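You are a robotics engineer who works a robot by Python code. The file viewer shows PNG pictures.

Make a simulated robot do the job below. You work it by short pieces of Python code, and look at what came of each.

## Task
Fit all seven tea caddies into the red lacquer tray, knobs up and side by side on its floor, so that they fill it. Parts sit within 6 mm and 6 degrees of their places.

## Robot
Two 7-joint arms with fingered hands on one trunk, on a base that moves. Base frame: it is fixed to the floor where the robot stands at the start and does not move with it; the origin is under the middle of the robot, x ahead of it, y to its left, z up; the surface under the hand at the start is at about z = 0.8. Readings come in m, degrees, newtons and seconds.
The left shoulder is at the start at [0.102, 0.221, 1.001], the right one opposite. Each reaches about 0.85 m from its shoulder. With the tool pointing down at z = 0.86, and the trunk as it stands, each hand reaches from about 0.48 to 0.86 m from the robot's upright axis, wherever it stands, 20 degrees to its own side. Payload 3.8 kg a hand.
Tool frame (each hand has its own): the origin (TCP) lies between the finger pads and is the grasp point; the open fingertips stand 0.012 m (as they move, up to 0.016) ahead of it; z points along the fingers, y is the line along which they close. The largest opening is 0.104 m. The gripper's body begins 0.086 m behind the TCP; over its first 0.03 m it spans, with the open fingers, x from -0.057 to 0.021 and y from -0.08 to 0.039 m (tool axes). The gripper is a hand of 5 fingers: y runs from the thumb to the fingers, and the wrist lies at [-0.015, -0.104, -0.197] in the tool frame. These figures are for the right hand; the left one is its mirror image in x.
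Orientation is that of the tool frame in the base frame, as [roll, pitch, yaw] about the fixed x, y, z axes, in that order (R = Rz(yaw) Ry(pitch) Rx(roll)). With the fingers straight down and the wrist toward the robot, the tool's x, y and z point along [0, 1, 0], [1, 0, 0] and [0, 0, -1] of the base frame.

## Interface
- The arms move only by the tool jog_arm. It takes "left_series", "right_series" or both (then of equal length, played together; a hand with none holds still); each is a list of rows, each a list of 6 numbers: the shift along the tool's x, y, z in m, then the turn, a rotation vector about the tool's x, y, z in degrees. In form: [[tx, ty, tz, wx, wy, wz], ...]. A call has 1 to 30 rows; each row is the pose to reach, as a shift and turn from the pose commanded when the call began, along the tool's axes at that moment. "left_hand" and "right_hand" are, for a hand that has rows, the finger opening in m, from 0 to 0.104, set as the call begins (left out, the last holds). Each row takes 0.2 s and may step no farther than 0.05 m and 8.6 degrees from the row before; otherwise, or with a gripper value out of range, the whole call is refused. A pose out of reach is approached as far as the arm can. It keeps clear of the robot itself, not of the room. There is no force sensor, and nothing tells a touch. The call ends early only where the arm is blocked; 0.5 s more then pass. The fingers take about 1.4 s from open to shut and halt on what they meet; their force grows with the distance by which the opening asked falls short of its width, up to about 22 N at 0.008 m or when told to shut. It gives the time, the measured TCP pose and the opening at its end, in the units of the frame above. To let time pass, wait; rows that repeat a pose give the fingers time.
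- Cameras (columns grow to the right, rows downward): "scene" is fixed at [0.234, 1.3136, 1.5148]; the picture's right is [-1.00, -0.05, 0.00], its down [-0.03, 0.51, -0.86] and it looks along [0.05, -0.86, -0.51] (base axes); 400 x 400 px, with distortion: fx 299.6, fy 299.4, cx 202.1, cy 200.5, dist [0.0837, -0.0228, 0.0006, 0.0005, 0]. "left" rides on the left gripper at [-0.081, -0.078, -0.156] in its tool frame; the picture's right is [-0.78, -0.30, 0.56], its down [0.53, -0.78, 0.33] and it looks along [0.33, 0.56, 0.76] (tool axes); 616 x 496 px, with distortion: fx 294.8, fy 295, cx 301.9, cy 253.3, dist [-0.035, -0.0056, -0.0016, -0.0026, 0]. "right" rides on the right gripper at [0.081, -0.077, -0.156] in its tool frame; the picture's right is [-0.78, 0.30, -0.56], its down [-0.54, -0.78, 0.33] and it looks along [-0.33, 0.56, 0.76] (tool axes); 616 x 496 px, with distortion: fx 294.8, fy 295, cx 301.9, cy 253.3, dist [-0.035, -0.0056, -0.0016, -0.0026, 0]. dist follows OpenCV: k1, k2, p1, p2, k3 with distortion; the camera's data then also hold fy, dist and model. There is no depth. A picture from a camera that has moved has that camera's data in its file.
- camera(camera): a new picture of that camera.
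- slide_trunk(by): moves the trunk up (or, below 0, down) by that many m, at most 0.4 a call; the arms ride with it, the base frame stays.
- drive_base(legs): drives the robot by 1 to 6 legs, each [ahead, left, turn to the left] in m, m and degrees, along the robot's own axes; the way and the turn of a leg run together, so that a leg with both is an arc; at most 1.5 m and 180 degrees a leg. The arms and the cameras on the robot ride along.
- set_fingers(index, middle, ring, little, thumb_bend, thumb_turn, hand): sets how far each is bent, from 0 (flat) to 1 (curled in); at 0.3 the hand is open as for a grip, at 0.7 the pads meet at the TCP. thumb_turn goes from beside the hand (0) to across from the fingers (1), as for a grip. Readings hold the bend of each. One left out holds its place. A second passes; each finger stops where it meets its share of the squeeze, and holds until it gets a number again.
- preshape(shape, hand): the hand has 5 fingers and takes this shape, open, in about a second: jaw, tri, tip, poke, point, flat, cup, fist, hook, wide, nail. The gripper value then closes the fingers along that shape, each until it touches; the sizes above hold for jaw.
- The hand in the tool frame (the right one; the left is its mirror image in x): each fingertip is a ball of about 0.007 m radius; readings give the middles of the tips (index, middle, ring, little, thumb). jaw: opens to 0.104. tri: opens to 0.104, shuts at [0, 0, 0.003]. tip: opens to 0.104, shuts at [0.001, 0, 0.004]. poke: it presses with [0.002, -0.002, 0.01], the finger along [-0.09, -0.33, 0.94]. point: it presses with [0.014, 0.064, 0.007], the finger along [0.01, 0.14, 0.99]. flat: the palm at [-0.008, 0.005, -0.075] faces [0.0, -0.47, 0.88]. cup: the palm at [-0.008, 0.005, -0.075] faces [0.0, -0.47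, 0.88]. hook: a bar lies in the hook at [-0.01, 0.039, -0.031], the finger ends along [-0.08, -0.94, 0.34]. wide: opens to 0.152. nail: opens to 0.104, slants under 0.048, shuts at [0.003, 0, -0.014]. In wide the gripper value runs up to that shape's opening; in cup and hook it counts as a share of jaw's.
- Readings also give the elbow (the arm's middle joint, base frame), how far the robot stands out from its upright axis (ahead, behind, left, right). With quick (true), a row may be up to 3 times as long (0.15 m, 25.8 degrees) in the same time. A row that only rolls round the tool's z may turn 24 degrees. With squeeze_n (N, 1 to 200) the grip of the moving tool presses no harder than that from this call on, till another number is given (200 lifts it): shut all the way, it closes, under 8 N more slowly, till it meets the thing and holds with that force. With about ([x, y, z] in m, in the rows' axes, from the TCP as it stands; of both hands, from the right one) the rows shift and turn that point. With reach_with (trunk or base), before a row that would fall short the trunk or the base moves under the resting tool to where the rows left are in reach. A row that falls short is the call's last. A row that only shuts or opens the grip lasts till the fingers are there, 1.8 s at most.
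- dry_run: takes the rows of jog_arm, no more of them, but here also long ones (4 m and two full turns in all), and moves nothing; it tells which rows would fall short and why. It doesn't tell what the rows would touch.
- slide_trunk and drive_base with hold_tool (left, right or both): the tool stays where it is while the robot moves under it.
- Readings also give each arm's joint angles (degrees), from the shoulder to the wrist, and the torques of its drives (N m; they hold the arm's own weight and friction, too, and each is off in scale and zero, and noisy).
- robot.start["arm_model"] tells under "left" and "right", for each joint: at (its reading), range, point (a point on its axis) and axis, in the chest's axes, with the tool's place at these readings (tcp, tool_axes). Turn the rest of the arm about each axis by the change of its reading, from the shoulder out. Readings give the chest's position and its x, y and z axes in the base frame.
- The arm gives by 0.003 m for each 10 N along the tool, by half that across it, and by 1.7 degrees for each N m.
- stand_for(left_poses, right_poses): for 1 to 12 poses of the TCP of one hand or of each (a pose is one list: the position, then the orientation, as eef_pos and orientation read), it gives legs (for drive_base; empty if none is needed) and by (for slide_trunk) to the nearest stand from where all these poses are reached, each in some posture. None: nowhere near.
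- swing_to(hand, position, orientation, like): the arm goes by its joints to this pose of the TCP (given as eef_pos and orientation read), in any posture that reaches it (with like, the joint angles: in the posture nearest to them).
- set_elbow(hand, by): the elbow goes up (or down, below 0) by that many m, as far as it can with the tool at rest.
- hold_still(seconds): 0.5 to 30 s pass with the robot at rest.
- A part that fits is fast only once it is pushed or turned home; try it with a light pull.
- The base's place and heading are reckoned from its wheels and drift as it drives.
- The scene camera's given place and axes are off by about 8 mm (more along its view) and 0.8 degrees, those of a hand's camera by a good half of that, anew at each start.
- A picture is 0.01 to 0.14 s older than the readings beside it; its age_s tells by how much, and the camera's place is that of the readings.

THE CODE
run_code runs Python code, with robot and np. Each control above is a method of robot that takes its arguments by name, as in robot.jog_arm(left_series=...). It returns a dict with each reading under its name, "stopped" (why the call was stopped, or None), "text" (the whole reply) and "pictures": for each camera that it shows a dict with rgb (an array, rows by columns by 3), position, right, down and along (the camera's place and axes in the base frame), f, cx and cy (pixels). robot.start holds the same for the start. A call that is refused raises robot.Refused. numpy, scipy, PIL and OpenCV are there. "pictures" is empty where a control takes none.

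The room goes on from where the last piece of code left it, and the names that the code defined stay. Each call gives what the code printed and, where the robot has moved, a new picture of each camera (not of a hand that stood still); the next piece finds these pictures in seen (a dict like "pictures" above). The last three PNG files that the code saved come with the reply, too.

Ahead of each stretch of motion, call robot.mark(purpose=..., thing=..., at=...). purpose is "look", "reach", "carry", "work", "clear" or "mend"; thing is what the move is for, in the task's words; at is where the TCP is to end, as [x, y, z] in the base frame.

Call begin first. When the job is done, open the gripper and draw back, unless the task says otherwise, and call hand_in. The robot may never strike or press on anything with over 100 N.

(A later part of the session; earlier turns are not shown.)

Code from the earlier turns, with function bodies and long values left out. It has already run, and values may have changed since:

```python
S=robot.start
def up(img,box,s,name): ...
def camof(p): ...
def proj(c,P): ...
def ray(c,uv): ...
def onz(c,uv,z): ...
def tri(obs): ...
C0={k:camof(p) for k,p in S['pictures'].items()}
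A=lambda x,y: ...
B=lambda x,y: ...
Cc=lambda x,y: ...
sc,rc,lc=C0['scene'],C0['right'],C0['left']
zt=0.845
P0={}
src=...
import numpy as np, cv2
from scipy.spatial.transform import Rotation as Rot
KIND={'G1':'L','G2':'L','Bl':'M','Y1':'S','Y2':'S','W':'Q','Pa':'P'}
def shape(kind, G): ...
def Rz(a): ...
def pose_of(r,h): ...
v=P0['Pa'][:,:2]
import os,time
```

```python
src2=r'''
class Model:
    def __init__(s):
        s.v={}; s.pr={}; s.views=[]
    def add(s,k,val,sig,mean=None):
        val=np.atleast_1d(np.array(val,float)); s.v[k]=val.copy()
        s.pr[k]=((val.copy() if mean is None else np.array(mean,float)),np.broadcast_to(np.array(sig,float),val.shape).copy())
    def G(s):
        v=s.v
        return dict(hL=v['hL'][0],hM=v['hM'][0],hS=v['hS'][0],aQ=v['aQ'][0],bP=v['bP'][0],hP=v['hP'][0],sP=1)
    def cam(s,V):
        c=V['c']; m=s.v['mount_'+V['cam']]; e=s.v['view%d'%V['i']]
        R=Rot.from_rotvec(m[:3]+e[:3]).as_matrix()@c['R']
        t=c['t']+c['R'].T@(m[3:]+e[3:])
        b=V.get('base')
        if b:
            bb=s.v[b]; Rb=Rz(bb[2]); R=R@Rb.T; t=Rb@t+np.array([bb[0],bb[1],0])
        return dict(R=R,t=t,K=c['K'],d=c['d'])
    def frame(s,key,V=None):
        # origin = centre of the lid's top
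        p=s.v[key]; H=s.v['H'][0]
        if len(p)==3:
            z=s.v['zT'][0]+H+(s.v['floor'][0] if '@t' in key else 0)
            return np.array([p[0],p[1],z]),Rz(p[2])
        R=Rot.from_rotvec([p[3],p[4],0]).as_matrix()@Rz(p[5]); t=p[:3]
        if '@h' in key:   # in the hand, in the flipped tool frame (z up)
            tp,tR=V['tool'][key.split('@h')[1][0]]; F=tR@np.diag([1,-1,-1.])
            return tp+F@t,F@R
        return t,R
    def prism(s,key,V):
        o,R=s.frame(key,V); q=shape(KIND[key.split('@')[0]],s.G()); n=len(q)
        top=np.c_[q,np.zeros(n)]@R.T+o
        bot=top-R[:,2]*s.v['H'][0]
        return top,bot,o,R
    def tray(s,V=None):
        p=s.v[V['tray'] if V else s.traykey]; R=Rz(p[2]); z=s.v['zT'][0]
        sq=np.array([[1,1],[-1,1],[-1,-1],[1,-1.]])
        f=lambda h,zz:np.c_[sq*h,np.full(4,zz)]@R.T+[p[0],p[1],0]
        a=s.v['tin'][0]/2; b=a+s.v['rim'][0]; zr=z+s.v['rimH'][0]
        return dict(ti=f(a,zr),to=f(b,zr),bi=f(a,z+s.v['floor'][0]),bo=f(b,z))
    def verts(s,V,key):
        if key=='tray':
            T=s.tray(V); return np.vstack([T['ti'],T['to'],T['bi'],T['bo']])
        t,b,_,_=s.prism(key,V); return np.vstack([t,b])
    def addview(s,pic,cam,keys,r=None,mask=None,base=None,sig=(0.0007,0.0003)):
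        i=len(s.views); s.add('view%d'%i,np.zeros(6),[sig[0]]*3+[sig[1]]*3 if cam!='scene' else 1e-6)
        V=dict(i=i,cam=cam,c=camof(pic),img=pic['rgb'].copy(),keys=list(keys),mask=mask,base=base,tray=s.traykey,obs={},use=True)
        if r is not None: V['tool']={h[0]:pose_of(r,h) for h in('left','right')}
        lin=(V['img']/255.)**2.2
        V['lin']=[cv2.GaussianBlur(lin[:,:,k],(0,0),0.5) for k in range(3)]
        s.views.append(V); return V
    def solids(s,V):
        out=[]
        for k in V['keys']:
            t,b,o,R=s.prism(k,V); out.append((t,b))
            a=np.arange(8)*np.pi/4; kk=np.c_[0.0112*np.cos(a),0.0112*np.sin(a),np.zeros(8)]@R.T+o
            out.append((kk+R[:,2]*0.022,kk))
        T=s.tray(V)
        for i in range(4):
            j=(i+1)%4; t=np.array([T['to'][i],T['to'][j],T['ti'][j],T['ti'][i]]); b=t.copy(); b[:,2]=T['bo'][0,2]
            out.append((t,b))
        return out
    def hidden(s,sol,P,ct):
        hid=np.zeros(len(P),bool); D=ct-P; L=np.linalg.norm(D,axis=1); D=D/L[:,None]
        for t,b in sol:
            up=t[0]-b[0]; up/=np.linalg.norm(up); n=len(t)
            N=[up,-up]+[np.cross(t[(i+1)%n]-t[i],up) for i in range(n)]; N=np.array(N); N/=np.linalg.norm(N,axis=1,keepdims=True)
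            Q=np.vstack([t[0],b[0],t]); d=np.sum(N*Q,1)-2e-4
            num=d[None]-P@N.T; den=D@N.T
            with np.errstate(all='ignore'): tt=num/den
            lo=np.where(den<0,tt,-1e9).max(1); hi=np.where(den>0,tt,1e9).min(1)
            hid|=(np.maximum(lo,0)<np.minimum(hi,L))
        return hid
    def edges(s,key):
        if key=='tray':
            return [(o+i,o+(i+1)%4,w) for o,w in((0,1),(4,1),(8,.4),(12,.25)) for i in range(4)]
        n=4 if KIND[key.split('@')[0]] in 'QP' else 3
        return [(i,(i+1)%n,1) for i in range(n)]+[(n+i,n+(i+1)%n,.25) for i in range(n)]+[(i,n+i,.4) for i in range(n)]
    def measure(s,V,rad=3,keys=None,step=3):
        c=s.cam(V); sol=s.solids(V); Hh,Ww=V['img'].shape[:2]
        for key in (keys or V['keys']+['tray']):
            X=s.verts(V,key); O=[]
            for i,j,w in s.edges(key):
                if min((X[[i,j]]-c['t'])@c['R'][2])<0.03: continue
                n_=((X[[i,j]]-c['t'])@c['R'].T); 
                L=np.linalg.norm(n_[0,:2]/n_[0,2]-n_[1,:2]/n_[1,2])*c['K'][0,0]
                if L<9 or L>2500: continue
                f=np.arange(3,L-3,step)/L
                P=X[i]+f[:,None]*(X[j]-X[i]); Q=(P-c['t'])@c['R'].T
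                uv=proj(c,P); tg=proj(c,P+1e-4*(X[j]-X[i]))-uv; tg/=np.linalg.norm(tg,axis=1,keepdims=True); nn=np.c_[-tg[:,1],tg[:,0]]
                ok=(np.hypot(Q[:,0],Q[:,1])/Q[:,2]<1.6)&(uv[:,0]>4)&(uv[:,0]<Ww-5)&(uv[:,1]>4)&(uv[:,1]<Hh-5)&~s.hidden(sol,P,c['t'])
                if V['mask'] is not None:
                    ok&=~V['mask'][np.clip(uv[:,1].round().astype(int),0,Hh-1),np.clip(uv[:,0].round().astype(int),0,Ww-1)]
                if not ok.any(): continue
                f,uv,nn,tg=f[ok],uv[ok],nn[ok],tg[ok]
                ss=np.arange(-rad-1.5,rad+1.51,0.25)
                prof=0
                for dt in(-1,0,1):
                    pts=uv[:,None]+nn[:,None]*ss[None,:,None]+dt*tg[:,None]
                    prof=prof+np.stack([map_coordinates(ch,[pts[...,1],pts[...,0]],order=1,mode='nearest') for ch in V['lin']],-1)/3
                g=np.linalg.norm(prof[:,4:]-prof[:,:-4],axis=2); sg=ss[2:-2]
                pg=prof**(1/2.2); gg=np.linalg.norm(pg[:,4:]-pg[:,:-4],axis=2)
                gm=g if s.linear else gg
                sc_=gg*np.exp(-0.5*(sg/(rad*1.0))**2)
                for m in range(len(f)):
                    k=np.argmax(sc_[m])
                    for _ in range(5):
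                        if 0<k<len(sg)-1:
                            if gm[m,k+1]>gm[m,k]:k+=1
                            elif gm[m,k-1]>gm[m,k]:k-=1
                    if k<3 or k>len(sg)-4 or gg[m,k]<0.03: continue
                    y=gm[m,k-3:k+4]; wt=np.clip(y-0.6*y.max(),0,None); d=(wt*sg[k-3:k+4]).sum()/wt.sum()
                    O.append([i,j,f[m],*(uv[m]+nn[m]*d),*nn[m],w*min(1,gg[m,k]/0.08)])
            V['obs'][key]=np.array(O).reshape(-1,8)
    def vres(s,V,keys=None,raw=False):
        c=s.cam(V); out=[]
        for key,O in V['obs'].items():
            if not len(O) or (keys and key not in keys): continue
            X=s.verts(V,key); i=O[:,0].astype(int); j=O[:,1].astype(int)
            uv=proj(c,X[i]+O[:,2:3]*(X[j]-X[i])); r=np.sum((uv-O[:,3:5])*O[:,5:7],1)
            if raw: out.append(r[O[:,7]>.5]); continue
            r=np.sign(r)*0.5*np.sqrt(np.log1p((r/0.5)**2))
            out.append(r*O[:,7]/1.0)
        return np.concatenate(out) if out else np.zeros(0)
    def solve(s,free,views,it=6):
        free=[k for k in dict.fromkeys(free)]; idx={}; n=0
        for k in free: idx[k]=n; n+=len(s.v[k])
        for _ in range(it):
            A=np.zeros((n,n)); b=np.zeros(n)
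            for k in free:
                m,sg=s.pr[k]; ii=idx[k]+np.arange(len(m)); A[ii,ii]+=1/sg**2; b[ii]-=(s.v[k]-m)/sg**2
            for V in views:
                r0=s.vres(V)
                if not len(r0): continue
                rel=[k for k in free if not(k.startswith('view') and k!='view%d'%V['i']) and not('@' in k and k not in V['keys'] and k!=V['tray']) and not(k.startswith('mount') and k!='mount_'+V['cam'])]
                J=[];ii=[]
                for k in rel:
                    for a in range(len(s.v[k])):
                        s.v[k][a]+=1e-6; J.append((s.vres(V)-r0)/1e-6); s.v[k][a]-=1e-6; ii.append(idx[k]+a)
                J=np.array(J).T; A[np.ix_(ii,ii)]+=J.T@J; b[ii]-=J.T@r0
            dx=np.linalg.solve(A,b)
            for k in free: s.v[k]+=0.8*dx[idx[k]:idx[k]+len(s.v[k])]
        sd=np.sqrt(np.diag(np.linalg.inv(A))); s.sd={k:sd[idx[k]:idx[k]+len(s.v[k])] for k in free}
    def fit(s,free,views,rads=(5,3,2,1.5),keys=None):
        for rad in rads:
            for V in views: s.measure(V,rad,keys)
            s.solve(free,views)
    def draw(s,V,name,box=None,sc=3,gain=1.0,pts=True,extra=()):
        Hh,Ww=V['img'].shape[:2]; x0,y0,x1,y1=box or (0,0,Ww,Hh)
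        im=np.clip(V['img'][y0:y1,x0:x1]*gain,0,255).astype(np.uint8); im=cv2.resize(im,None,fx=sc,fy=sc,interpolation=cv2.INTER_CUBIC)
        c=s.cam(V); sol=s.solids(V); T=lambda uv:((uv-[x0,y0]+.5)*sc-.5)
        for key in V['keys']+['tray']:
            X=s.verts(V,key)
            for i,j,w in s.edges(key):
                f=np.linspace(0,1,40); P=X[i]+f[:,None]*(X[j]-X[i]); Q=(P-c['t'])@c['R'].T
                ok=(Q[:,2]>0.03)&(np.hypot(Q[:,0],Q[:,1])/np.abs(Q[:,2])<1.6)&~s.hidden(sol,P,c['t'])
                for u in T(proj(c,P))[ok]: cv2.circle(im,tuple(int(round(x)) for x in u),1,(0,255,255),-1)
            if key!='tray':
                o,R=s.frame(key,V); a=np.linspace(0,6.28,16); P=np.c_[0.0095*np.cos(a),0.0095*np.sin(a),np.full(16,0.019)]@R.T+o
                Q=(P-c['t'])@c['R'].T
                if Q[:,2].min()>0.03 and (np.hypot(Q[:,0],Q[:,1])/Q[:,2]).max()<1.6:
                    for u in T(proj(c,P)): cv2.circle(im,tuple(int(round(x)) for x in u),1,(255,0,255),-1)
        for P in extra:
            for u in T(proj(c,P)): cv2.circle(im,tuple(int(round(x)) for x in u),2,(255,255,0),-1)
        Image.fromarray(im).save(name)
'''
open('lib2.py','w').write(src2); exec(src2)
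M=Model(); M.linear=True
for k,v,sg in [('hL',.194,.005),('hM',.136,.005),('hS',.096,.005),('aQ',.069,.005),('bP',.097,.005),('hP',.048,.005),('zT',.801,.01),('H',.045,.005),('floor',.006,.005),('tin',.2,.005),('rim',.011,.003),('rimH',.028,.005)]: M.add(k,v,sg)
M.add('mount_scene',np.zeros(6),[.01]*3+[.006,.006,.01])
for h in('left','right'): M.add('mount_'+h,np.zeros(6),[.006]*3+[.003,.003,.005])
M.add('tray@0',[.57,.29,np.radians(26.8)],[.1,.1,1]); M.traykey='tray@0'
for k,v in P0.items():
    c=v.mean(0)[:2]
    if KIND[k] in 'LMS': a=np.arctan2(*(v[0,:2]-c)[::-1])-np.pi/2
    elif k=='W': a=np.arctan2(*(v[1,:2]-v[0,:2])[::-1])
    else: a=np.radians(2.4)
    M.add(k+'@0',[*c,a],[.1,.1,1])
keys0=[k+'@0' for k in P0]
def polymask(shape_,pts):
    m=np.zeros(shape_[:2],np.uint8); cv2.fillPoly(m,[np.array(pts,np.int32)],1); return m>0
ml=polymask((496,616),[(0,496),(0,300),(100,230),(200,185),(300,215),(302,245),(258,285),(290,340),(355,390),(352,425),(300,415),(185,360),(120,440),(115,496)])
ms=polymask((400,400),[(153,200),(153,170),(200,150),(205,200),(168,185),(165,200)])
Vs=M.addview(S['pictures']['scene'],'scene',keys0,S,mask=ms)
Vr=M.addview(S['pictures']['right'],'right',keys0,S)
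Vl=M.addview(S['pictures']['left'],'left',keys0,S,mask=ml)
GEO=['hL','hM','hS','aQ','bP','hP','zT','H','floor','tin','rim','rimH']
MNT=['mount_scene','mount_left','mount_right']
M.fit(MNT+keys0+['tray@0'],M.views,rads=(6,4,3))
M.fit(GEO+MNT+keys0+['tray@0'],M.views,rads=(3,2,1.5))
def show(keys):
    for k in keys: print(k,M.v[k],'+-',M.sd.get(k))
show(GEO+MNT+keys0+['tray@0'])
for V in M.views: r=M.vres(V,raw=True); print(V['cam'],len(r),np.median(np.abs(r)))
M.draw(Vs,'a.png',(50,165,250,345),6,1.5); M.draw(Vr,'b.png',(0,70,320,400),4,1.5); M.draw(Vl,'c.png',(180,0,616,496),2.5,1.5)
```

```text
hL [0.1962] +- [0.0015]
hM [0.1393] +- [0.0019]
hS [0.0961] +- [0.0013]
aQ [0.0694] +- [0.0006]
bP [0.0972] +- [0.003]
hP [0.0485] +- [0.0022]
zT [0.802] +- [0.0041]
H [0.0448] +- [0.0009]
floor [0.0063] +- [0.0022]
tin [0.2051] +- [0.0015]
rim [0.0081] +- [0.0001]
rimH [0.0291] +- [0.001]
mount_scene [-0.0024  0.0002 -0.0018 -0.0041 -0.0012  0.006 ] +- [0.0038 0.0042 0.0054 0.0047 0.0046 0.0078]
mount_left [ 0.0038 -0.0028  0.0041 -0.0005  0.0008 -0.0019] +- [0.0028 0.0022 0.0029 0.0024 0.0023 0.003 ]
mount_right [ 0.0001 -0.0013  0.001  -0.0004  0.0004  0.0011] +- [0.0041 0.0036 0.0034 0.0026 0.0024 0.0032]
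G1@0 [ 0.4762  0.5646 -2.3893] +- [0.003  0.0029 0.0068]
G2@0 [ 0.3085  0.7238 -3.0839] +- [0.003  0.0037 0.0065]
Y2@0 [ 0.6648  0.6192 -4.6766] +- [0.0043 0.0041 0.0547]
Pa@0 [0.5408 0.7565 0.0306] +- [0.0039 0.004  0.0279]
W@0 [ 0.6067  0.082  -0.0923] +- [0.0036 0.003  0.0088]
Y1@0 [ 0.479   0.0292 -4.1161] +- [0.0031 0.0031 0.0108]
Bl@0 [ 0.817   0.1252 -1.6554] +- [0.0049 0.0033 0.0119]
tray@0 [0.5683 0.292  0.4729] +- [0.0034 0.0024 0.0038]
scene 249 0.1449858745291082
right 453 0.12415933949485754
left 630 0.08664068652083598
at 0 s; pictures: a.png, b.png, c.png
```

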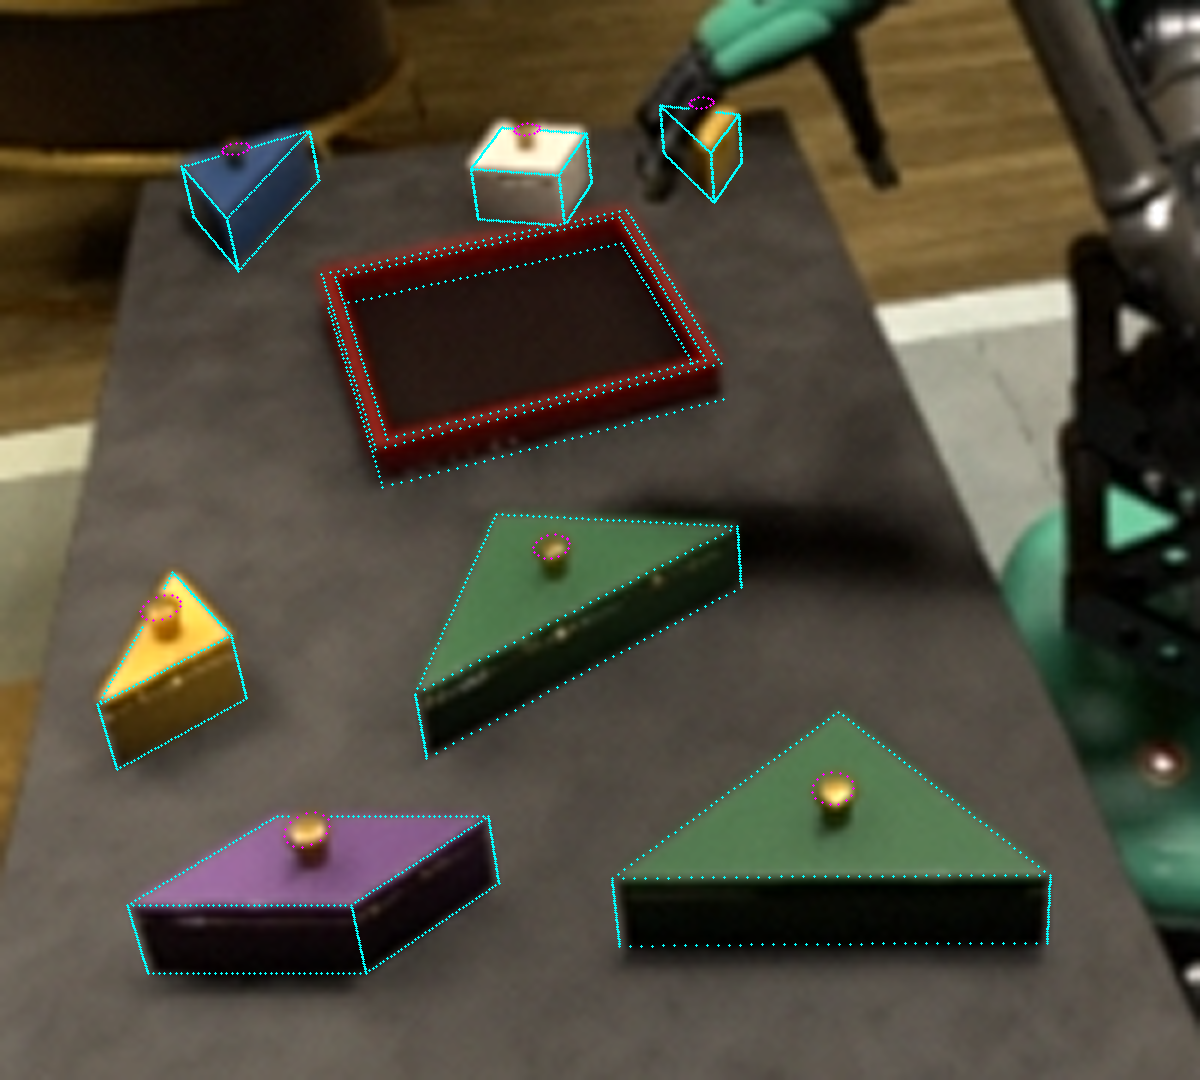

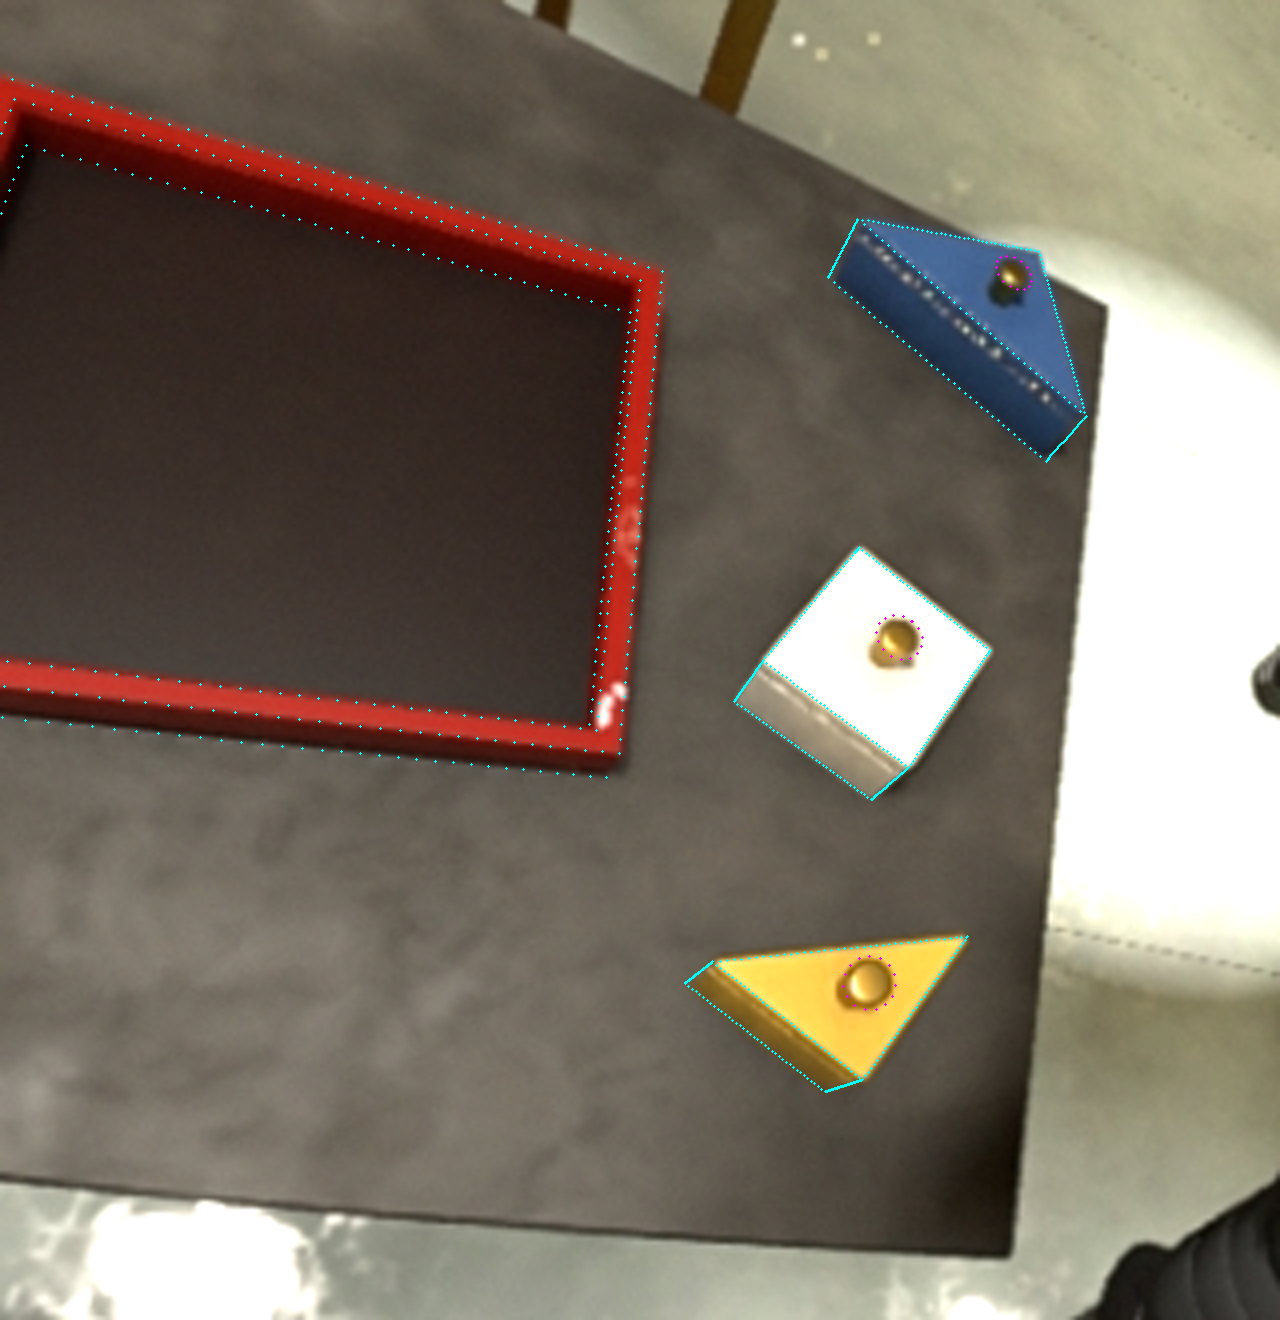

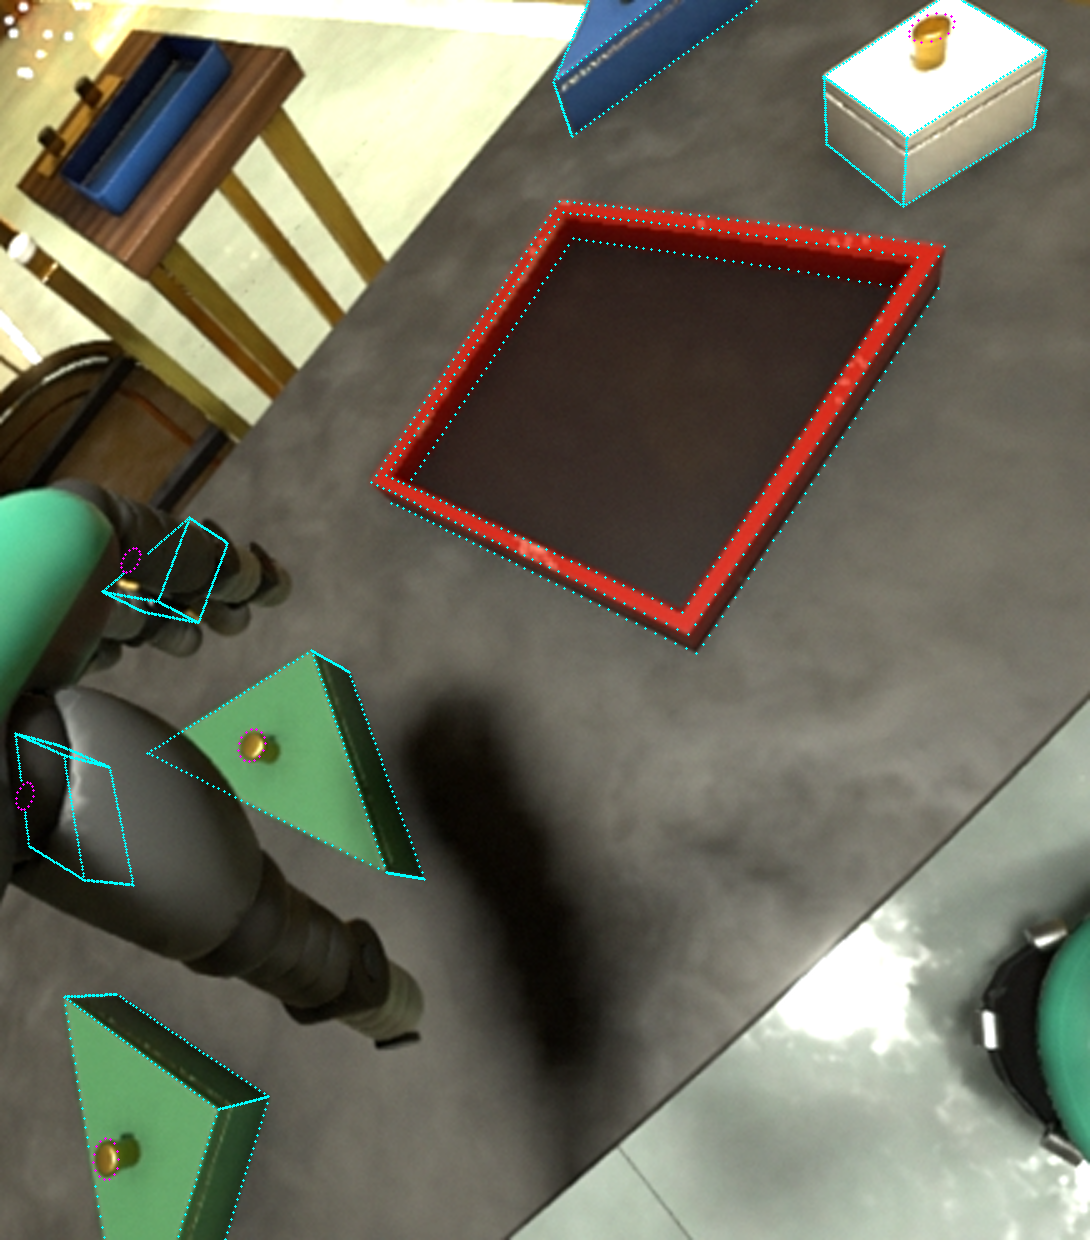

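```python
src3=r'''
AM=robot.start['arm_model']
def rodr(a,t):
    K=np.array([[0,-a[2],a[1]],[a[2],0,-a[0]],[-a[1],a[0],0]]); return np.eye(3)+np.sin(t)*K+(1-np.cos(t))*K@K
ARM={}
for h in AM:
    m=AM[h]; ax=np.array(m['axis']); ax/=np.linalg.norm(ax,axis=1,keepdims=True)
    ARM[h]=dict(q0=np.radians(m['at']),lim=np.radians(m['range']),pt=np.array(m['point']),ax=ax,tcp=np.array(m['tcp']),R=np.array(m['tool_axes']).T)
def fk(h,q):
    m=ARM[h]; R=np.eye(3); t=np.zeros(3); P=[];Ax=[]
    for i in range(7):
        P.append(R@m['pt'][i]+t); Ax.append(R@m['ax'][i])
        Ri=rodr(m['ax'][i],q[i]-m['q0'][i]); t=t+R@(m['pt'][i]-Ri@m['pt'][i]); R=R@Ri
    return R@m['tcp']+t,R@m['R'],np.array(P),np.array(Ax)
def chest(r): return np.array(r['chest position']),np.array(r['chest axes']).T
def Rdown(yaw): return Rot.from_euler('xyz',[180,0,yaw],degrees=True).as_matrix()
def ik(h,p,R,ch,q,it=60,mar=0.03):
    cp,cR=ch; p=cR.T@(p-cp); R=cR.T@R; q=q.copy(); lim=ARM[h]['lim']; lo=lim[:,0]+mar; hi=lim[:,1]-mar
    for _ in range(it):
        x,Rx,P,Ax=fk(h,q); E=R@Rx.T
        w=cv2.Rodrigues(E)[0].ravel(); e=np.r_[p-x,0.3*w]
        if np.linalg.norm(e)<3e-4: return q,True
        J=np.vstack([np.cross(Ax,x-P).T,0.3*Ax.T]); fr=np.ones(7)
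        for _ in range(2):
            Jf=J*fr; dq=Jf.T@np.linalg.solve(Jf@Jf.T+4e-4*np.eye(6),e)
            bad=((q<=lo+1e-6)&(dq<0))|((q>=hi-1e-6)&(dq>0))
            if not bad.any(): break
            fr[bad]=0
        dq*=min(1,0.4/(np.abs(dq).max()+1e-9)); q=np.clip(q+dq,lo,hi)
    return q,False
'''
open('lib3.py','w').write(src3); exec(src3)
ch0=chest(S)
for h in('left','right'):
    x,R,P,Ax=fk(h,np.radians(S[h+'_joint angles'])); print(ch0[1]@x+ch0[0],(ch0[1]@R).round(2).tolist()); print(P@ch0[1].T+ch0[0])
qL=np.radians(S['left_joint angles']); qR=np.radians(S['right_joint angles'])
def yawrange(h,p,ch,q0):
    q,ok=ik(h,p,Rdown(90),ch,q0,200); 
    out={}
    for sgn in(1,-1):
        qq=q.copy()
        for y in range(90,90+sgn*200,sgn*10):
            qq,ok=ik(h,p,Rdown(y),ch,qq,40); out[y]=ok
    ys=sorted(out); return ''.join('#' if out[y] else ('|' if y%90==0 else '.') for y in ys)
t0=time.time()
print('yaw from -100 to 280')
for h,q0 in(('left',qL),('right',qR)):
    for k in keys0+['tray@0']:
        print(h,k.ljust(7),yawrange(h,np.array([*M.v[k][:2],0.87]),ch0,q0))
print(time.time()-t0)
```

```text
[0.3638 0.4474 1.0352] [[-0.0, 1.0, -0.0], [1.0, 0.0, -0.0], [-0.0, -0.0, -1.0]]
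[[0.1014 0.1517 1.0012]
 [0.1014 0.2208 1.0012]
 [0.099  0.3048 0.9766]
 [0.1079 0.5086 0.9438]
 [0.1606 0.5133 1.0391]
 [0.2595 0.4624 1.2325]
 [0.2926 0.4624 1.1886]]
[0.4283 0.0405 1.1276] [[0.0, 1.0, -0.0], [1.0, -0.0, 0.0], [0.0, -0.0, -1.0]]
[[ 0.1014 -0.1524  1.0013]
 [ 0.1014 -0.2214  1.0012]
 [ 0.1739 -0.2414  1.0463]
 [ 0.3412 -0.2622  1.1656]
 [ 0.3521 -0.1732  1.2277]
 [ 0.324   0.0255  1.3249]
 [ 0.3571  0.0255  1.281 ]]
yaw from -100 to 280
left G1@0    .|.......##############################
left G2@0    .|........|...##################.....|.
left Y2@0    .|........|........#########|........|.
left Pa@0    .|........|........|........|........|.
left W@0     .|........###########.......|........|.
left Y1@0    .|.....#############........|........|.
left Bl@0    .|........|........|........|........|.
left tray@0  .|..###########################......|.
right G1@0    .|........|........|........|........|.
right G2@0    .|........|........|........|........|.
right Y2@0    .|........|........|........|........|.
right Pa@0    .|........|........|........|........|.
right W@0     .|........|..############...|........|.
right Y1@0    ##########################..|........|.
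right Bl@0    .|........|........|........|........|.
right tray@0  .|........|........|....#...|........|.
12.885133981704712
at 0 s; pictures: none, as the robot has not moved
```

```python
def pp(k,yaw,z=0.87): return [*map(float,M.v[k][:2]),z,180,0,yaw]
r=robot.stand_for(left_poses=[pp('Pa@0',140)]); print(r['text'])
r=robot.stand_for(left_poses=[pp('Bl@0',80)]); print(r['text'])
r=robot.stand_for(left_poses=[pp('Pa@0',130),pp('Y2@0',120),pp('G2@0',130),pp('tray@0',90)],right_poses=[pp('Bl@0',100),pp('Y1@0',90),pp('tray@0',120)]); print(r['text'])
cs,cr,cl=M.cam(Vs),M.cam(Vr),M.cam(Vl)
print('table',onz(cr,[B(1108,307),B(1012,1255),B(0,1178),B(505,0)],0.802))
print('table',onz(cl,[Cc(505,1240),Cc(1090,697)],0.802))
print('table',onz(cs,[(33,399),(278,399)],0.802))
up(S['pictures']['scene']['rgb'],(190,150,340,360),6,'a.png')
up(S['pictures']['right']['rgb'],(0,360,260,496),4,'b.png')
up(S['pictures']['left']['rgb'],(480,300,616,496),5,'c.png')
```

```text
legs: [[0.0, 0.15, 0.0]]
by: 0.0
legs: [[0.075, 0.0, 0.0], [0.0, 0.0, -15.0]]
by: 0.0
legs: [[0.075, 0.0, 0.0], [0.0, 0.0, 15.0]]
by: 0.0
table [[ 0.9161  0.071   0.802 ]
 [ 0.427  -0.0887  0.802 ]
 [ 0.3275  0.2154  0.802 ]
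 [ 0.819   0.3806  0.802 ]]
table [[0.22   0.5495 0.802 ]
 [0.3232 0.2284 0.802 ]]
table [[0.624  0.9589 0.802 ]
 [0.0948 0.9359 0.802 ]]
at 0 s; pictures: scene, a.png, b.png, c.png
```

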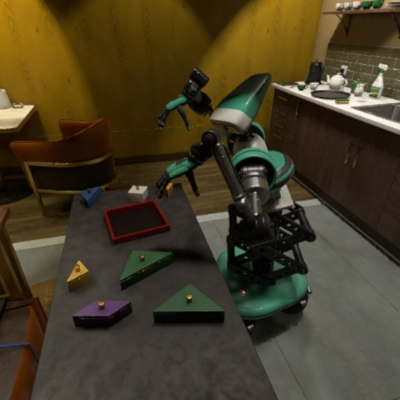

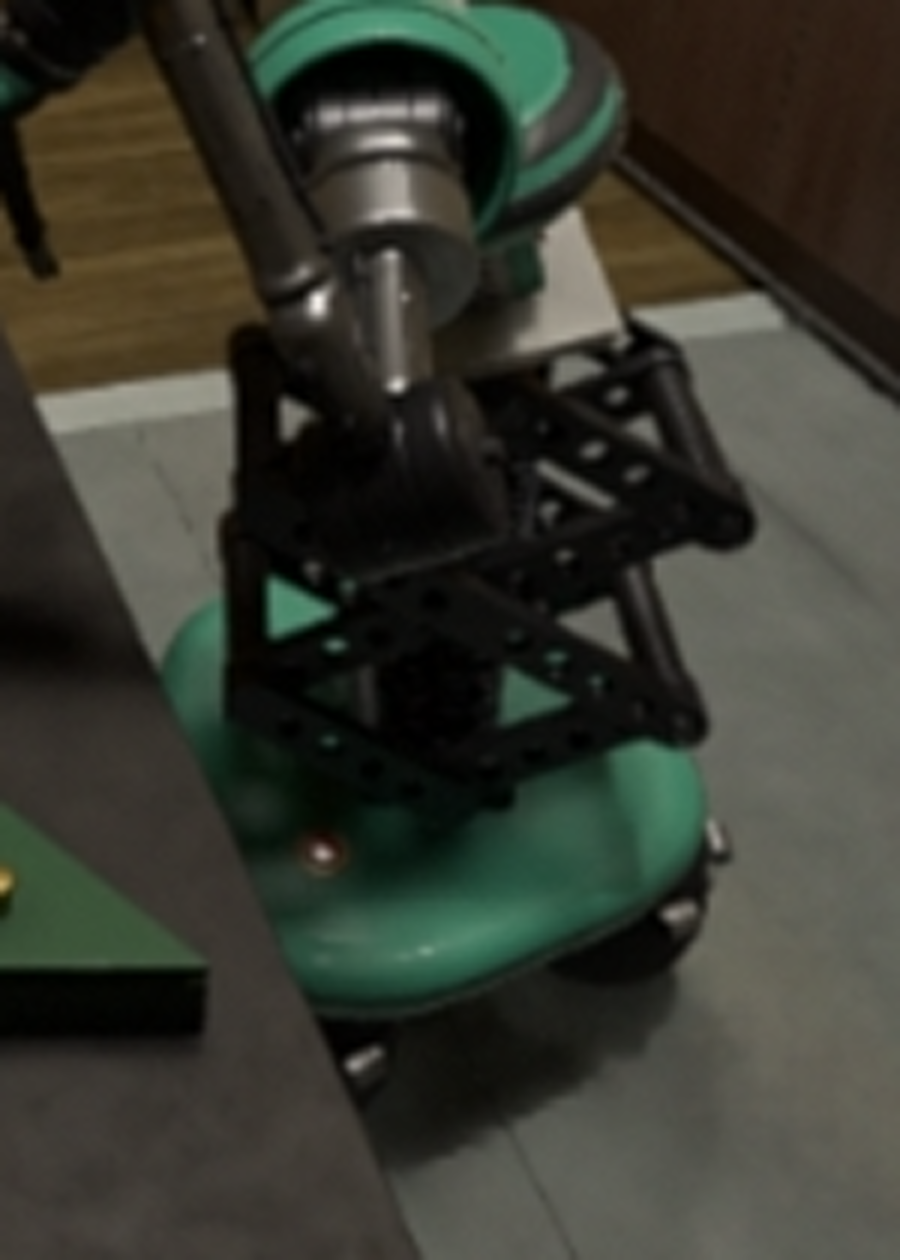

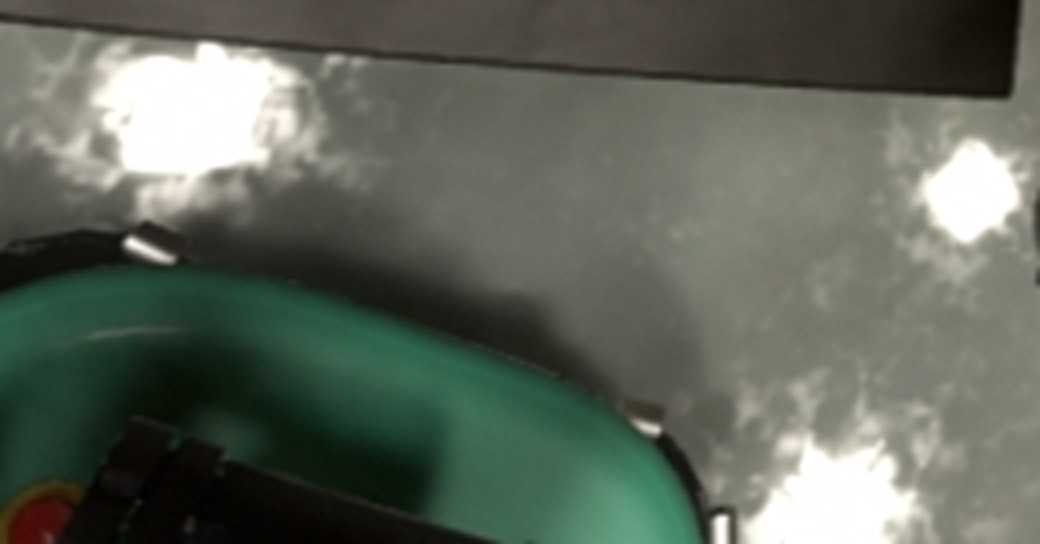

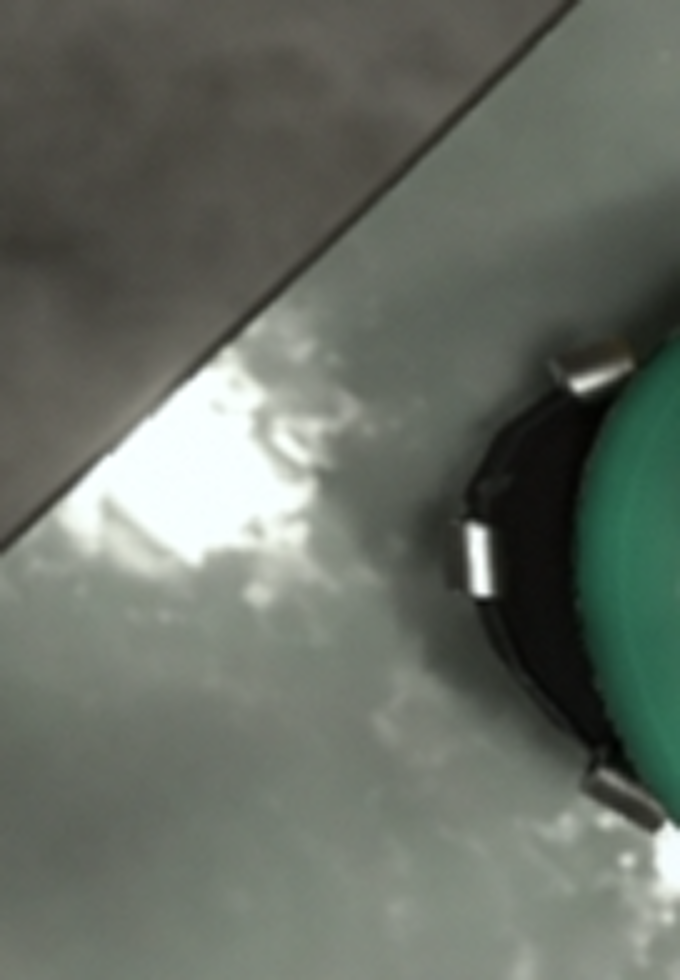

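```python
nT=np.array([np.cos(np.radians(18)),np.sin(np.radians(18))]); tT=np.array([-nT[1],nT[0]])
b2=lambda x,y:np.array([x/4,y/4+360]); c2=lambda x,y:np.array([x/5+480,y/5+300])
print(tri([(cr,b2(152,243)),(cl,c2(595,370))]))
for z in(0.05,0.1,0.2):
    P=onz(cr,[b2(150,222),b2(400,318),b2(660,402),b2(80,230)],z); print(z,P[:,:2].round(3).tolist(),P[:,:2]@nT)
    P=onz(cl,[c2(455,550),c2(490,420),c2(590,790)],z); print(z,P[:,:2].round(3).tolist(),P[:,:2]@nT)
print('edge',np.array([.427,-.0887])@nT,np.array([.22,.5495])@nT)
def chest_at(x,y,hd,ch=ch0):
    R=Rz(np.radians(hd)); return R@ch[0]+[x,y,0],R@ch[1]
def yawrange(h,p,ch,q0,y0=110):
    q,ok=ik(h,p,Rdown(y0),ch,q0,100); out={}
    for sgn in(1,-1):
        qq=q.copy()
        for y in range(y0,290 if sgn>0 else -80,sgn*10):
            qq,ok=ik(h,p,Rdown(y),ch,qq,25); out[y]=ok
    ys=sorted(out); return ''.join('#' if out[y] else ('|' if y%90==0 else '.') for y in ys)
qR2=qL.copy()*np.array([1,1,-1,1,-1,-1,-1])
print(ARM['right']['ax'].round(2))
x,R,_,_=fk('right',qR2); print(ch0[1]@x+ch0[0],(ch0[1]@R).round(2))
for n_,t_ in[(0.08,0.12)]:
    b=n_*nT+t_*tT; ch=chest_at(*b,18); print('stand',b,' yaw from -70')
    for h,q0 in(('left',qL),('right',qR2)):
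        for k in keys0+['tray@0']:
            print(h.ljust(5),k.ljust(7),yawrange(h,np.array([*M.v[k][:2],0.87]),ch,q0))
```

```text
(array([0.2081, 0.177 , 0.157 ]), [array([-0. ,  0.1]), array([-0.1, -0.1])])
0.05 [[0.206, 0.191], [0.203, -0.001], [0.205, -0.221], [0.187, 0.228]] [0.2555 0.1931 0.127  0.2479]
0.05 [[0.147, 0.271], [0.198, 0.217], [0.023, 0.279]] [0.2235 0.2552 0.108 ]
0.1 [[0.212, 0.189], [0.209, 0.004], [0.211, -0.207], [0.193, 0.224]] [0.2603 0.2004 0.137  0.2529]
0.1 [[0.153, 0.275], [0.202, 0.223], [0.034, 0.283]] [0.2305 0.2608 0.1201]
0.2 [[0.224, 0.183], [0.221, 0.015], [0.223, -0.179], [0.207, 0.215]] [0.2697 0.2149 0.1569 0.263 ]
0.2 [[0.165, 0.283], [0.209, 0.236], [0.057, 0.291]] [0.2445 0.272  0.1442]
edge 0.37869132505697267 0.37903727199396736
[[ 0.   -1.   -0.  ]
 [ 0.78  0.   -0.63]
 [ 0.61 -0.23  0.76]
 [-0.76 -0.43  0.49]
 [-0.26  0.89  0.37]
 [-0.55  0.18 -0.82]
 [ 0.83  0.   -0.56]]
[-0.0189 -0.3105  0.6253] [[ 0.08 -0.46 -0.88]
 [-0.53 -0.77  0.35]
 [-0.84  0.44 -0.31]]
stand [0.039  0.1388]  yaw from -70
left  G1@0    ..############################....|.
left  G2@0    .##########################.......##
left  Y2@0    .......|......########...|........|.
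left  Pa@0    .......|....#################.....|.
left  W@0     .......|........|........|........|.
left  Y1@0    .......|........|........|........|.
left  Bl@0    .......|........|........|........|.
left  tray@0  .......|...####.|........|........|.
right G1@0    .......|........|...#####|........|.
right G2@0    .......|........|........|........|.
right Y2@0    .......|........|........|........|.
right Pa@0    .......|........|........|........|.
right W@0     ######################...|........|.
right Y1@0    ###########.....|........|........|.
right Bl@0    .......|..##########.....|........|.
right tray@0  #...####################.|........|.
at 0 s; pictures: none, as the robot has not moved
```

```python
def rows_from(p0,R0,poses):
    return [[*map(float,R0.T@(p-p0)),*map(float,np.degrees(Rot.from_matrix(R0.T@R).as_rotvec()))] for p,R in poses]
LAY={'Pa':((-.5,-1.5),0),'Bl':((4/3,-4/3),-45-90),'SA':((0,-2/3),0),'W':((1,0),45),'SB':((5/3,1),90),'LA':((-4/3,0),-90),'LB':((0,4/3),180)}
def slot(name,u=0.0505,k=0):
    t=M.v[M.traykey]; ph=t[2]+k*np.pi/2; c,a=LAY[name]
    return t[:2]+Rz(ph)[:2,:2]@np.array(c)*u, ph+np.radians(a)
def wrap(a,per=360): return (a+per/2)%per-per/2
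for pc,sl in[('G1','LA'),('G1','LB'),('G2','LA'),('G2','LB'),('Pa','Pa'),('Y2','SA'),('Y2','SB'),('Y1','SA'),('Y1','SB'),('W','W'),('Bl','Bl')]:
    c,a=slot(sl); print(pc,sl,c,wrap(np.degrees(a-M.v[pc+'@0'][2]),{'W':90,'Pa':180}.get(pc,360)).round(0))
def emu(b,hd,p,yaw):
    R=Rz(np.radians(hd)); return R.T@(np.array(p)-[b[0],b[1],0]),Rdown(yaw-hd)
b=0.1*nT+0.12*tT
p0,R0=pose_of(S,'left')
poses=[emu(b,18,[*M.v['G2@0'][:2],.95],110),emu(b,18,[*M.v['G2@0'][:2],.86],110),emu(b,18,[*M.v['G2@0'][:2],.95],110),emu(b,18,[*slot('LB')[0],.95],134),emu(b,18,[*slot('LB')[0],.865],134)]
r=robot.dry_run(left_series=rows_from(p0,R0,poses)); print(r['text']); print(r.keys())
```

```text
G1 LA [0.5083 0.2613] 74.0
G1 LB [0.5376 0.3519] -16.0
G2 LA [0.5083 0.2613] 114.0
G2 LB [0.5376 0.3519] 24.0
Pa Pa [0.5803 0.2131] 25.0
Y2 SA [0.5836 0.262 ] -65.0
Y2 SB [0.6202 0.3753] 25.0
Y1 SA [0.5836 0.262 ] -97.0
Y1 SB [0.6202 0.3753] -7.0
W W [0.6132 0.315 ] -13.0
Bl Bl [0.6589 0.2627] -13.0
left hand would fall short: row 4, 5 (row 4: the arm would meet the other arm; short by 0.072 m and 4.0 degrees; another posture of the arm reaches the last pose; with reach_with the robot looks for a place from which the rows are in reach)
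left fingertips at the last pose, as now bent (base frame): [[0.575, 0.068, 0.863], [0.568, 0.084, 0.862], [0.561, 0.1, 0.866], [0.552, 0.112, 0.885], [0.467, 0.022, 0.864]]
dict_keys(['stopped', 'text', 'left hand would fall short', 'left fingertips at the last pose, as now bent (base frame)', 'pictures'])
at 0 s; pictures: scene
```

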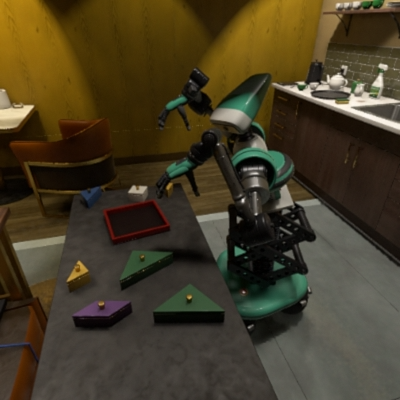

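```python
src4=r'''
def bfk(h,Q):
    m=ARM[h]; N=len(Q); R=np.tile(np.eye(3),(N,1,1)); t=np.zeros((N,3)); P=np.zeros((N,7,3)); Ax=np.zeros((N,7,3))
    for i in range(7):
        a=m['ax'][i]; P[:,i]=R@m['pt'][i]+t; Ax[:,i]=R@a
        K=np.array([[0,-a[2],a[1]],[a[2],0,-a[0]],[-a[1],a[0],0]]); d=Q[:,i]-m['q0'][i]
        Ri=np.eye(3)+np.sin(d)[:,None,None]*K+(1-np.cos(d))[:,None,None]*(K@K)
        t=t+np.einsum('nij,nj->ni',R,m['pt'][i]-Ri@m['pt'][i]); R=R@Ri
    return R@m['tcp']+t,R@m['R'],P,Ax
def bik(h,p,R,ch,Q,it=50,mar=0.02):
    cp,cR=ch; p=(p-cp)@cR; R=cR.T@R; Q=Q.copy(); lim=ARM[h]['lim']; lo=lim[:,0]+mar; hi=lim[:,1]-mar
    for k in range(it):
        x,Rx,P,Ax=bfk(h,Q); w=Rot.from_matrix(R@Rx.transpose(0,2,1)).as_rotvec(); e=np.c_[p-x,0.3*w]
        J=np.concatenate([np.cross(Ax,x[:,None]-P),0.3*Ax],2).transpose(0,2,1); fr=np.ones_like(Q)
        for _ in range(2):
            Jf=J*fr[:,None]; dq=np.einsum('nij,ni->nj',Jf,np.linalg.solve(Jf@Jf.transpose(0,2,1)+2e-4*np.eye(6),e[...,None])[...,0])
            fr[((Q<=lo+1e-6)&(dq<0))|((Q>=hi-1e-6)&(dq>0))]=0
        dq*=np.minimum(1,0.4/(np.abs(dq).max(1,keepdims=True)+1e-9)); Q=np.clip(Q+dq,lo,hi)
    return Q,np.linalg.norm(e,axis=1)<5e-4,P@cR.T+cp
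def sols(h,p,yaws,ch,br,n=14,seed=0):
    rng=np.random.default_rng(seed); Q=[];Rs=[]
    for y in yaws:
        for _ in range(n):
            q=[rng.uniform(30,140),rng.uniform(10,80),rng.uniform(-90,60),rng.uniform(40,110),rng.uniform(-150,150),br*rng.uniform(30,100),rng.uniform(-150,150)]
            Q.append(np.radians(q)); Rs.append(Rdown(y))
    Q,ok,P=bik(h,np.tile(p,(len(Q),1)),np.array(Rs),ch,np.array(Q))
    ok&=(np.sign(Q[:,5])==br)&(P[:,3,2]>0.93)
    return Q.reshape(len(yaws),n,7),ok.reshape(len(yaws),n),P.reshape(len(yaws),n,7,3)
'''
open('lib4.py','w').write(src4); exec(src4)
yaws=list(range(-30,250,10))
TG={k[:2]:M.v[k][:2] for k in keys0}; TG.update({'>'+k:slot(k)[0] for k in LAY})
def table(ch,sets):
    print(' '*13+''.join(str(y).ljust(9) for y in yaws[3::9]).rjust(0).join(['   ','']))
    for h,br,ks in sets:
        for k in ks:
            Q,ok,P=sols(h,np.array([*TG[k],0.87]),yaws,ch,br)
            lim=ARM[h]['lim']; mg=np.degrees(np.minimum(Q-lim[:,0],lim[:,1]-Q).min(2)); mg=np.where(ok,mg,-1).max(1)
            print(h.ljust(5),str(br).rjust(2),k.ljust(3),''.join('.' if m<0 else str(min(9,int(m/5))) for m in mg))
t0=time.time()
b=0.09*nT+0.12*tT
table(chest_at(*b,18),[('left',-1,['G1','G2','Pa','Y2','>LA','>LB','>Pa','>SA','>SB']),('right',1,['Y1','W@','Bl','>W','>Bl','>SA','>SB']),('right',-1,['Y1','W@','Bl','>W','>Bl','>SA','>SB'])])
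print(time.time()-t0)
```

```text
0        90       180      
left  -1 G1  1324257776654433340221200.11
left  -1 G2  1001145667765443022223300010
left  -1 Pa  .......34789999967565022223.
left  -1 Y2  ........689999985646522.....
left  -1 >LA 4657.76554444343020300000.00
left  -1 >LB 4536.78765544444120300000.00
left  -1 >Pa 56576899888774542202000.....
left  -1 >SA 4546589988777554120300010...
left  -1 >SB 1326469999898665131410100...
right  1 Y1  1011110............001233445
right  1 W@  1002211221322222310045866442
right  1 Bl  .....3430476774101467.......
right  1 >W  ...0012321423557642002577654
right  1 >Bl ..00112241424668620023577542
right  1 >SA 010103321132345555.001667755
right  1 >SB ......012143466774201257654.
right -1 Y1  10..010............001233444
right -1 W@  .011021012322223344567655431
right -1 Bl  .....1144345889999977.......
right -1 >W  ...0100102213467588999877542
right -1 >Bl ..00000213224567689999766531
right -1 >SA .010000112223355056678877653
right -1 >SB ......011222446759999887653.
13.000682830810547
at 0 s; pictures: none, as the robot has not moved
```

```python
for n_,t_,hd in[(0.06,0.17,18),(0.07,0.2,14)]:
    b=n_*nT+t_*tT; print(n_,t_,hd,b)
    table(chest_at(*b,hd),[('left',-1,['G1','G2','Pa','Y2','>LA','>LB','>Pa','>SB']),('right',1,['Y1','W@','Bl','>W','>Bl','>SA']),('right',-1,['Y1','W@','Bl','>W','>Bl','>SA'])])
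```

```text
0.06 0.17 18 [0.0045 0.1802]
                0        90       180      
left  -1 G1  1315357887665554230321000.10
left  -1 G2  102245567765443322222041202.
left  -1 Pa  ........578999986746512222..
left  -1 Y2  .........689999957565.......
left  -1 >LA 4657098877666443220300000...
left  -1 >LB 454657998777755422041000000.
left  -1 >Pa .2344666666655432210........
left  -1 >SB ...54699999997662314210.....
right  1 Y1  10101110.........01233455632
right  1 W@  1001112332444444101366755231
right  1 Bl  ......3336877522255.........
right  1 >W  ...0112231424668730023577542
right  1 >Bl ...022234263577731104556632.
right  1 >SA 000111333031356653.013677543
right -1 Y1  00011100.........01233455434
right -1 W@  0001121113444444556788654320
right -1 Bl  ......3555679999985.........
right -1 >W  ...0000213224567699999766531
right -1 >Bl ...000021322567879999966531.
right -1 >SA 0000000112214456667789767542
0.07 0.2 14 [0.0048 0.2118]
                0        90       180      
left  -1 G1  2325368776544433330211000.10
left  -1 G2  1332355765543221111112200020
left  -1 Pa  ......455889999856454010212.
left  -1 Y2  .......479999998464542......
left  -1 >LA 4658598766666343120200000...
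left  -1 >LB 4546579877666544120300000.0.
left  -1 >Pa 13455677776655432210........
left  -1 >SB ..365699998886651314110.....
right  1 Y1  10002110........012334554631
right  1 W@  1002111332444443002366755231
right  1 Bl  .......42787642236..........
right  1 >W  ..00123231424678620034677532
right  1 >Bl ..002233526358773011565553..
right  1 >SA 0000123330424566520023677543
right -1 Y1  .0111100........012334555323
right -1 W@  0001020112444445567897554210
right -1 Bl  .......55567999986..........
right -1 >W  ..00000213224568799999866531
right -1 >Bl ..000002232356788999996643..
right -1 >SA 0000000212324566667899766531
at 0 s; pictures: none, as the robot has not moved
```

```python
for bx,by,hd in[(0.085,0.01,0),(0.10,0.0,5)]:
    print(bx,by,hd)
    table(chest_at(bx,by,hd),[('left',-1,['G1','G2','Pa','Y2','Y1','W@','Bl','>LA','>LB','>Pa','>SB','>SA','>W','>Bl']),('right',1,['Y1','W@','Bl','>W','>Bl','>SA'])])
```

```text
0.085 0.01 0
                0        90       180      
left  -1 G1  0022345566555454033444100002
left  -1 G2  .....01234443221027766773737
left  -1 Pa  ...........4899979987877453.
left  -1 Y2  .........57999998755555533..
left  -1 Y1  5443211000000110.20100001001
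left  -1 W@  6657466544444322120200000.00
left  -1 Bl  .....589999997662423........
left  -1 >LA 4555432210.......00001100.00
left  -1 >LB 2435665543221110110000111...
left  -1 >Pa 4546555432221122211101000.00
left  -1 >SB 1324367887655444450110210.00
left  -1 >SA 4446565543222222230101100..0
left  -1 >W  2425478765443333440101100.0.
left  -1 >Bl 2426469876655554220200000.0.
right  1 Y1  220102300131211111.203456776
right  1 W@  ..00012121534567731113677653
right  1 Bl  ............01200...........
right  1 >W  ................000.........
right  1 >Bl .............011210010......
right  1 >SA ............0112332012110...
0.1 0.0 5
                0        90       180      
left  -1 G1  0001135577766554044443300011
left  -1 G2  .....01234554432137767664646
left  -1 Pa  ...........379999997776744..
left  -1 Y2  .........57999996856544432..
left  -1 Y1  5543221000001112.20200000001
left  -1 W@  5657576554444322120300000.00
left  -1 Bl  .....478999997763421........
left  -1 >LA 54554332100......00011100.01
left  -1 >LB 2335566543221111110001221...
left  -1 >Pa 5546365433222222210201000..0
left  -1 >SB 1324367887655544450210100.00
left  -1 >SA 4436566543322222220100000..0
left  -1 >W  2425468765544333430201100.0.
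left  -1 >Bl 2426469877655554120200000.00
right  1 Y1  220203300121100000.102344567
right  1 W@  0000223110423455540004677754
right  1 Bl  ..........134453014.........
right  1 >W  ..............01111.110.....
right  1 >Bl ............11233310221.....
right  1 >SA ...........012234442123321..
at 0 s; pictures: none, as the robot has not moved
```

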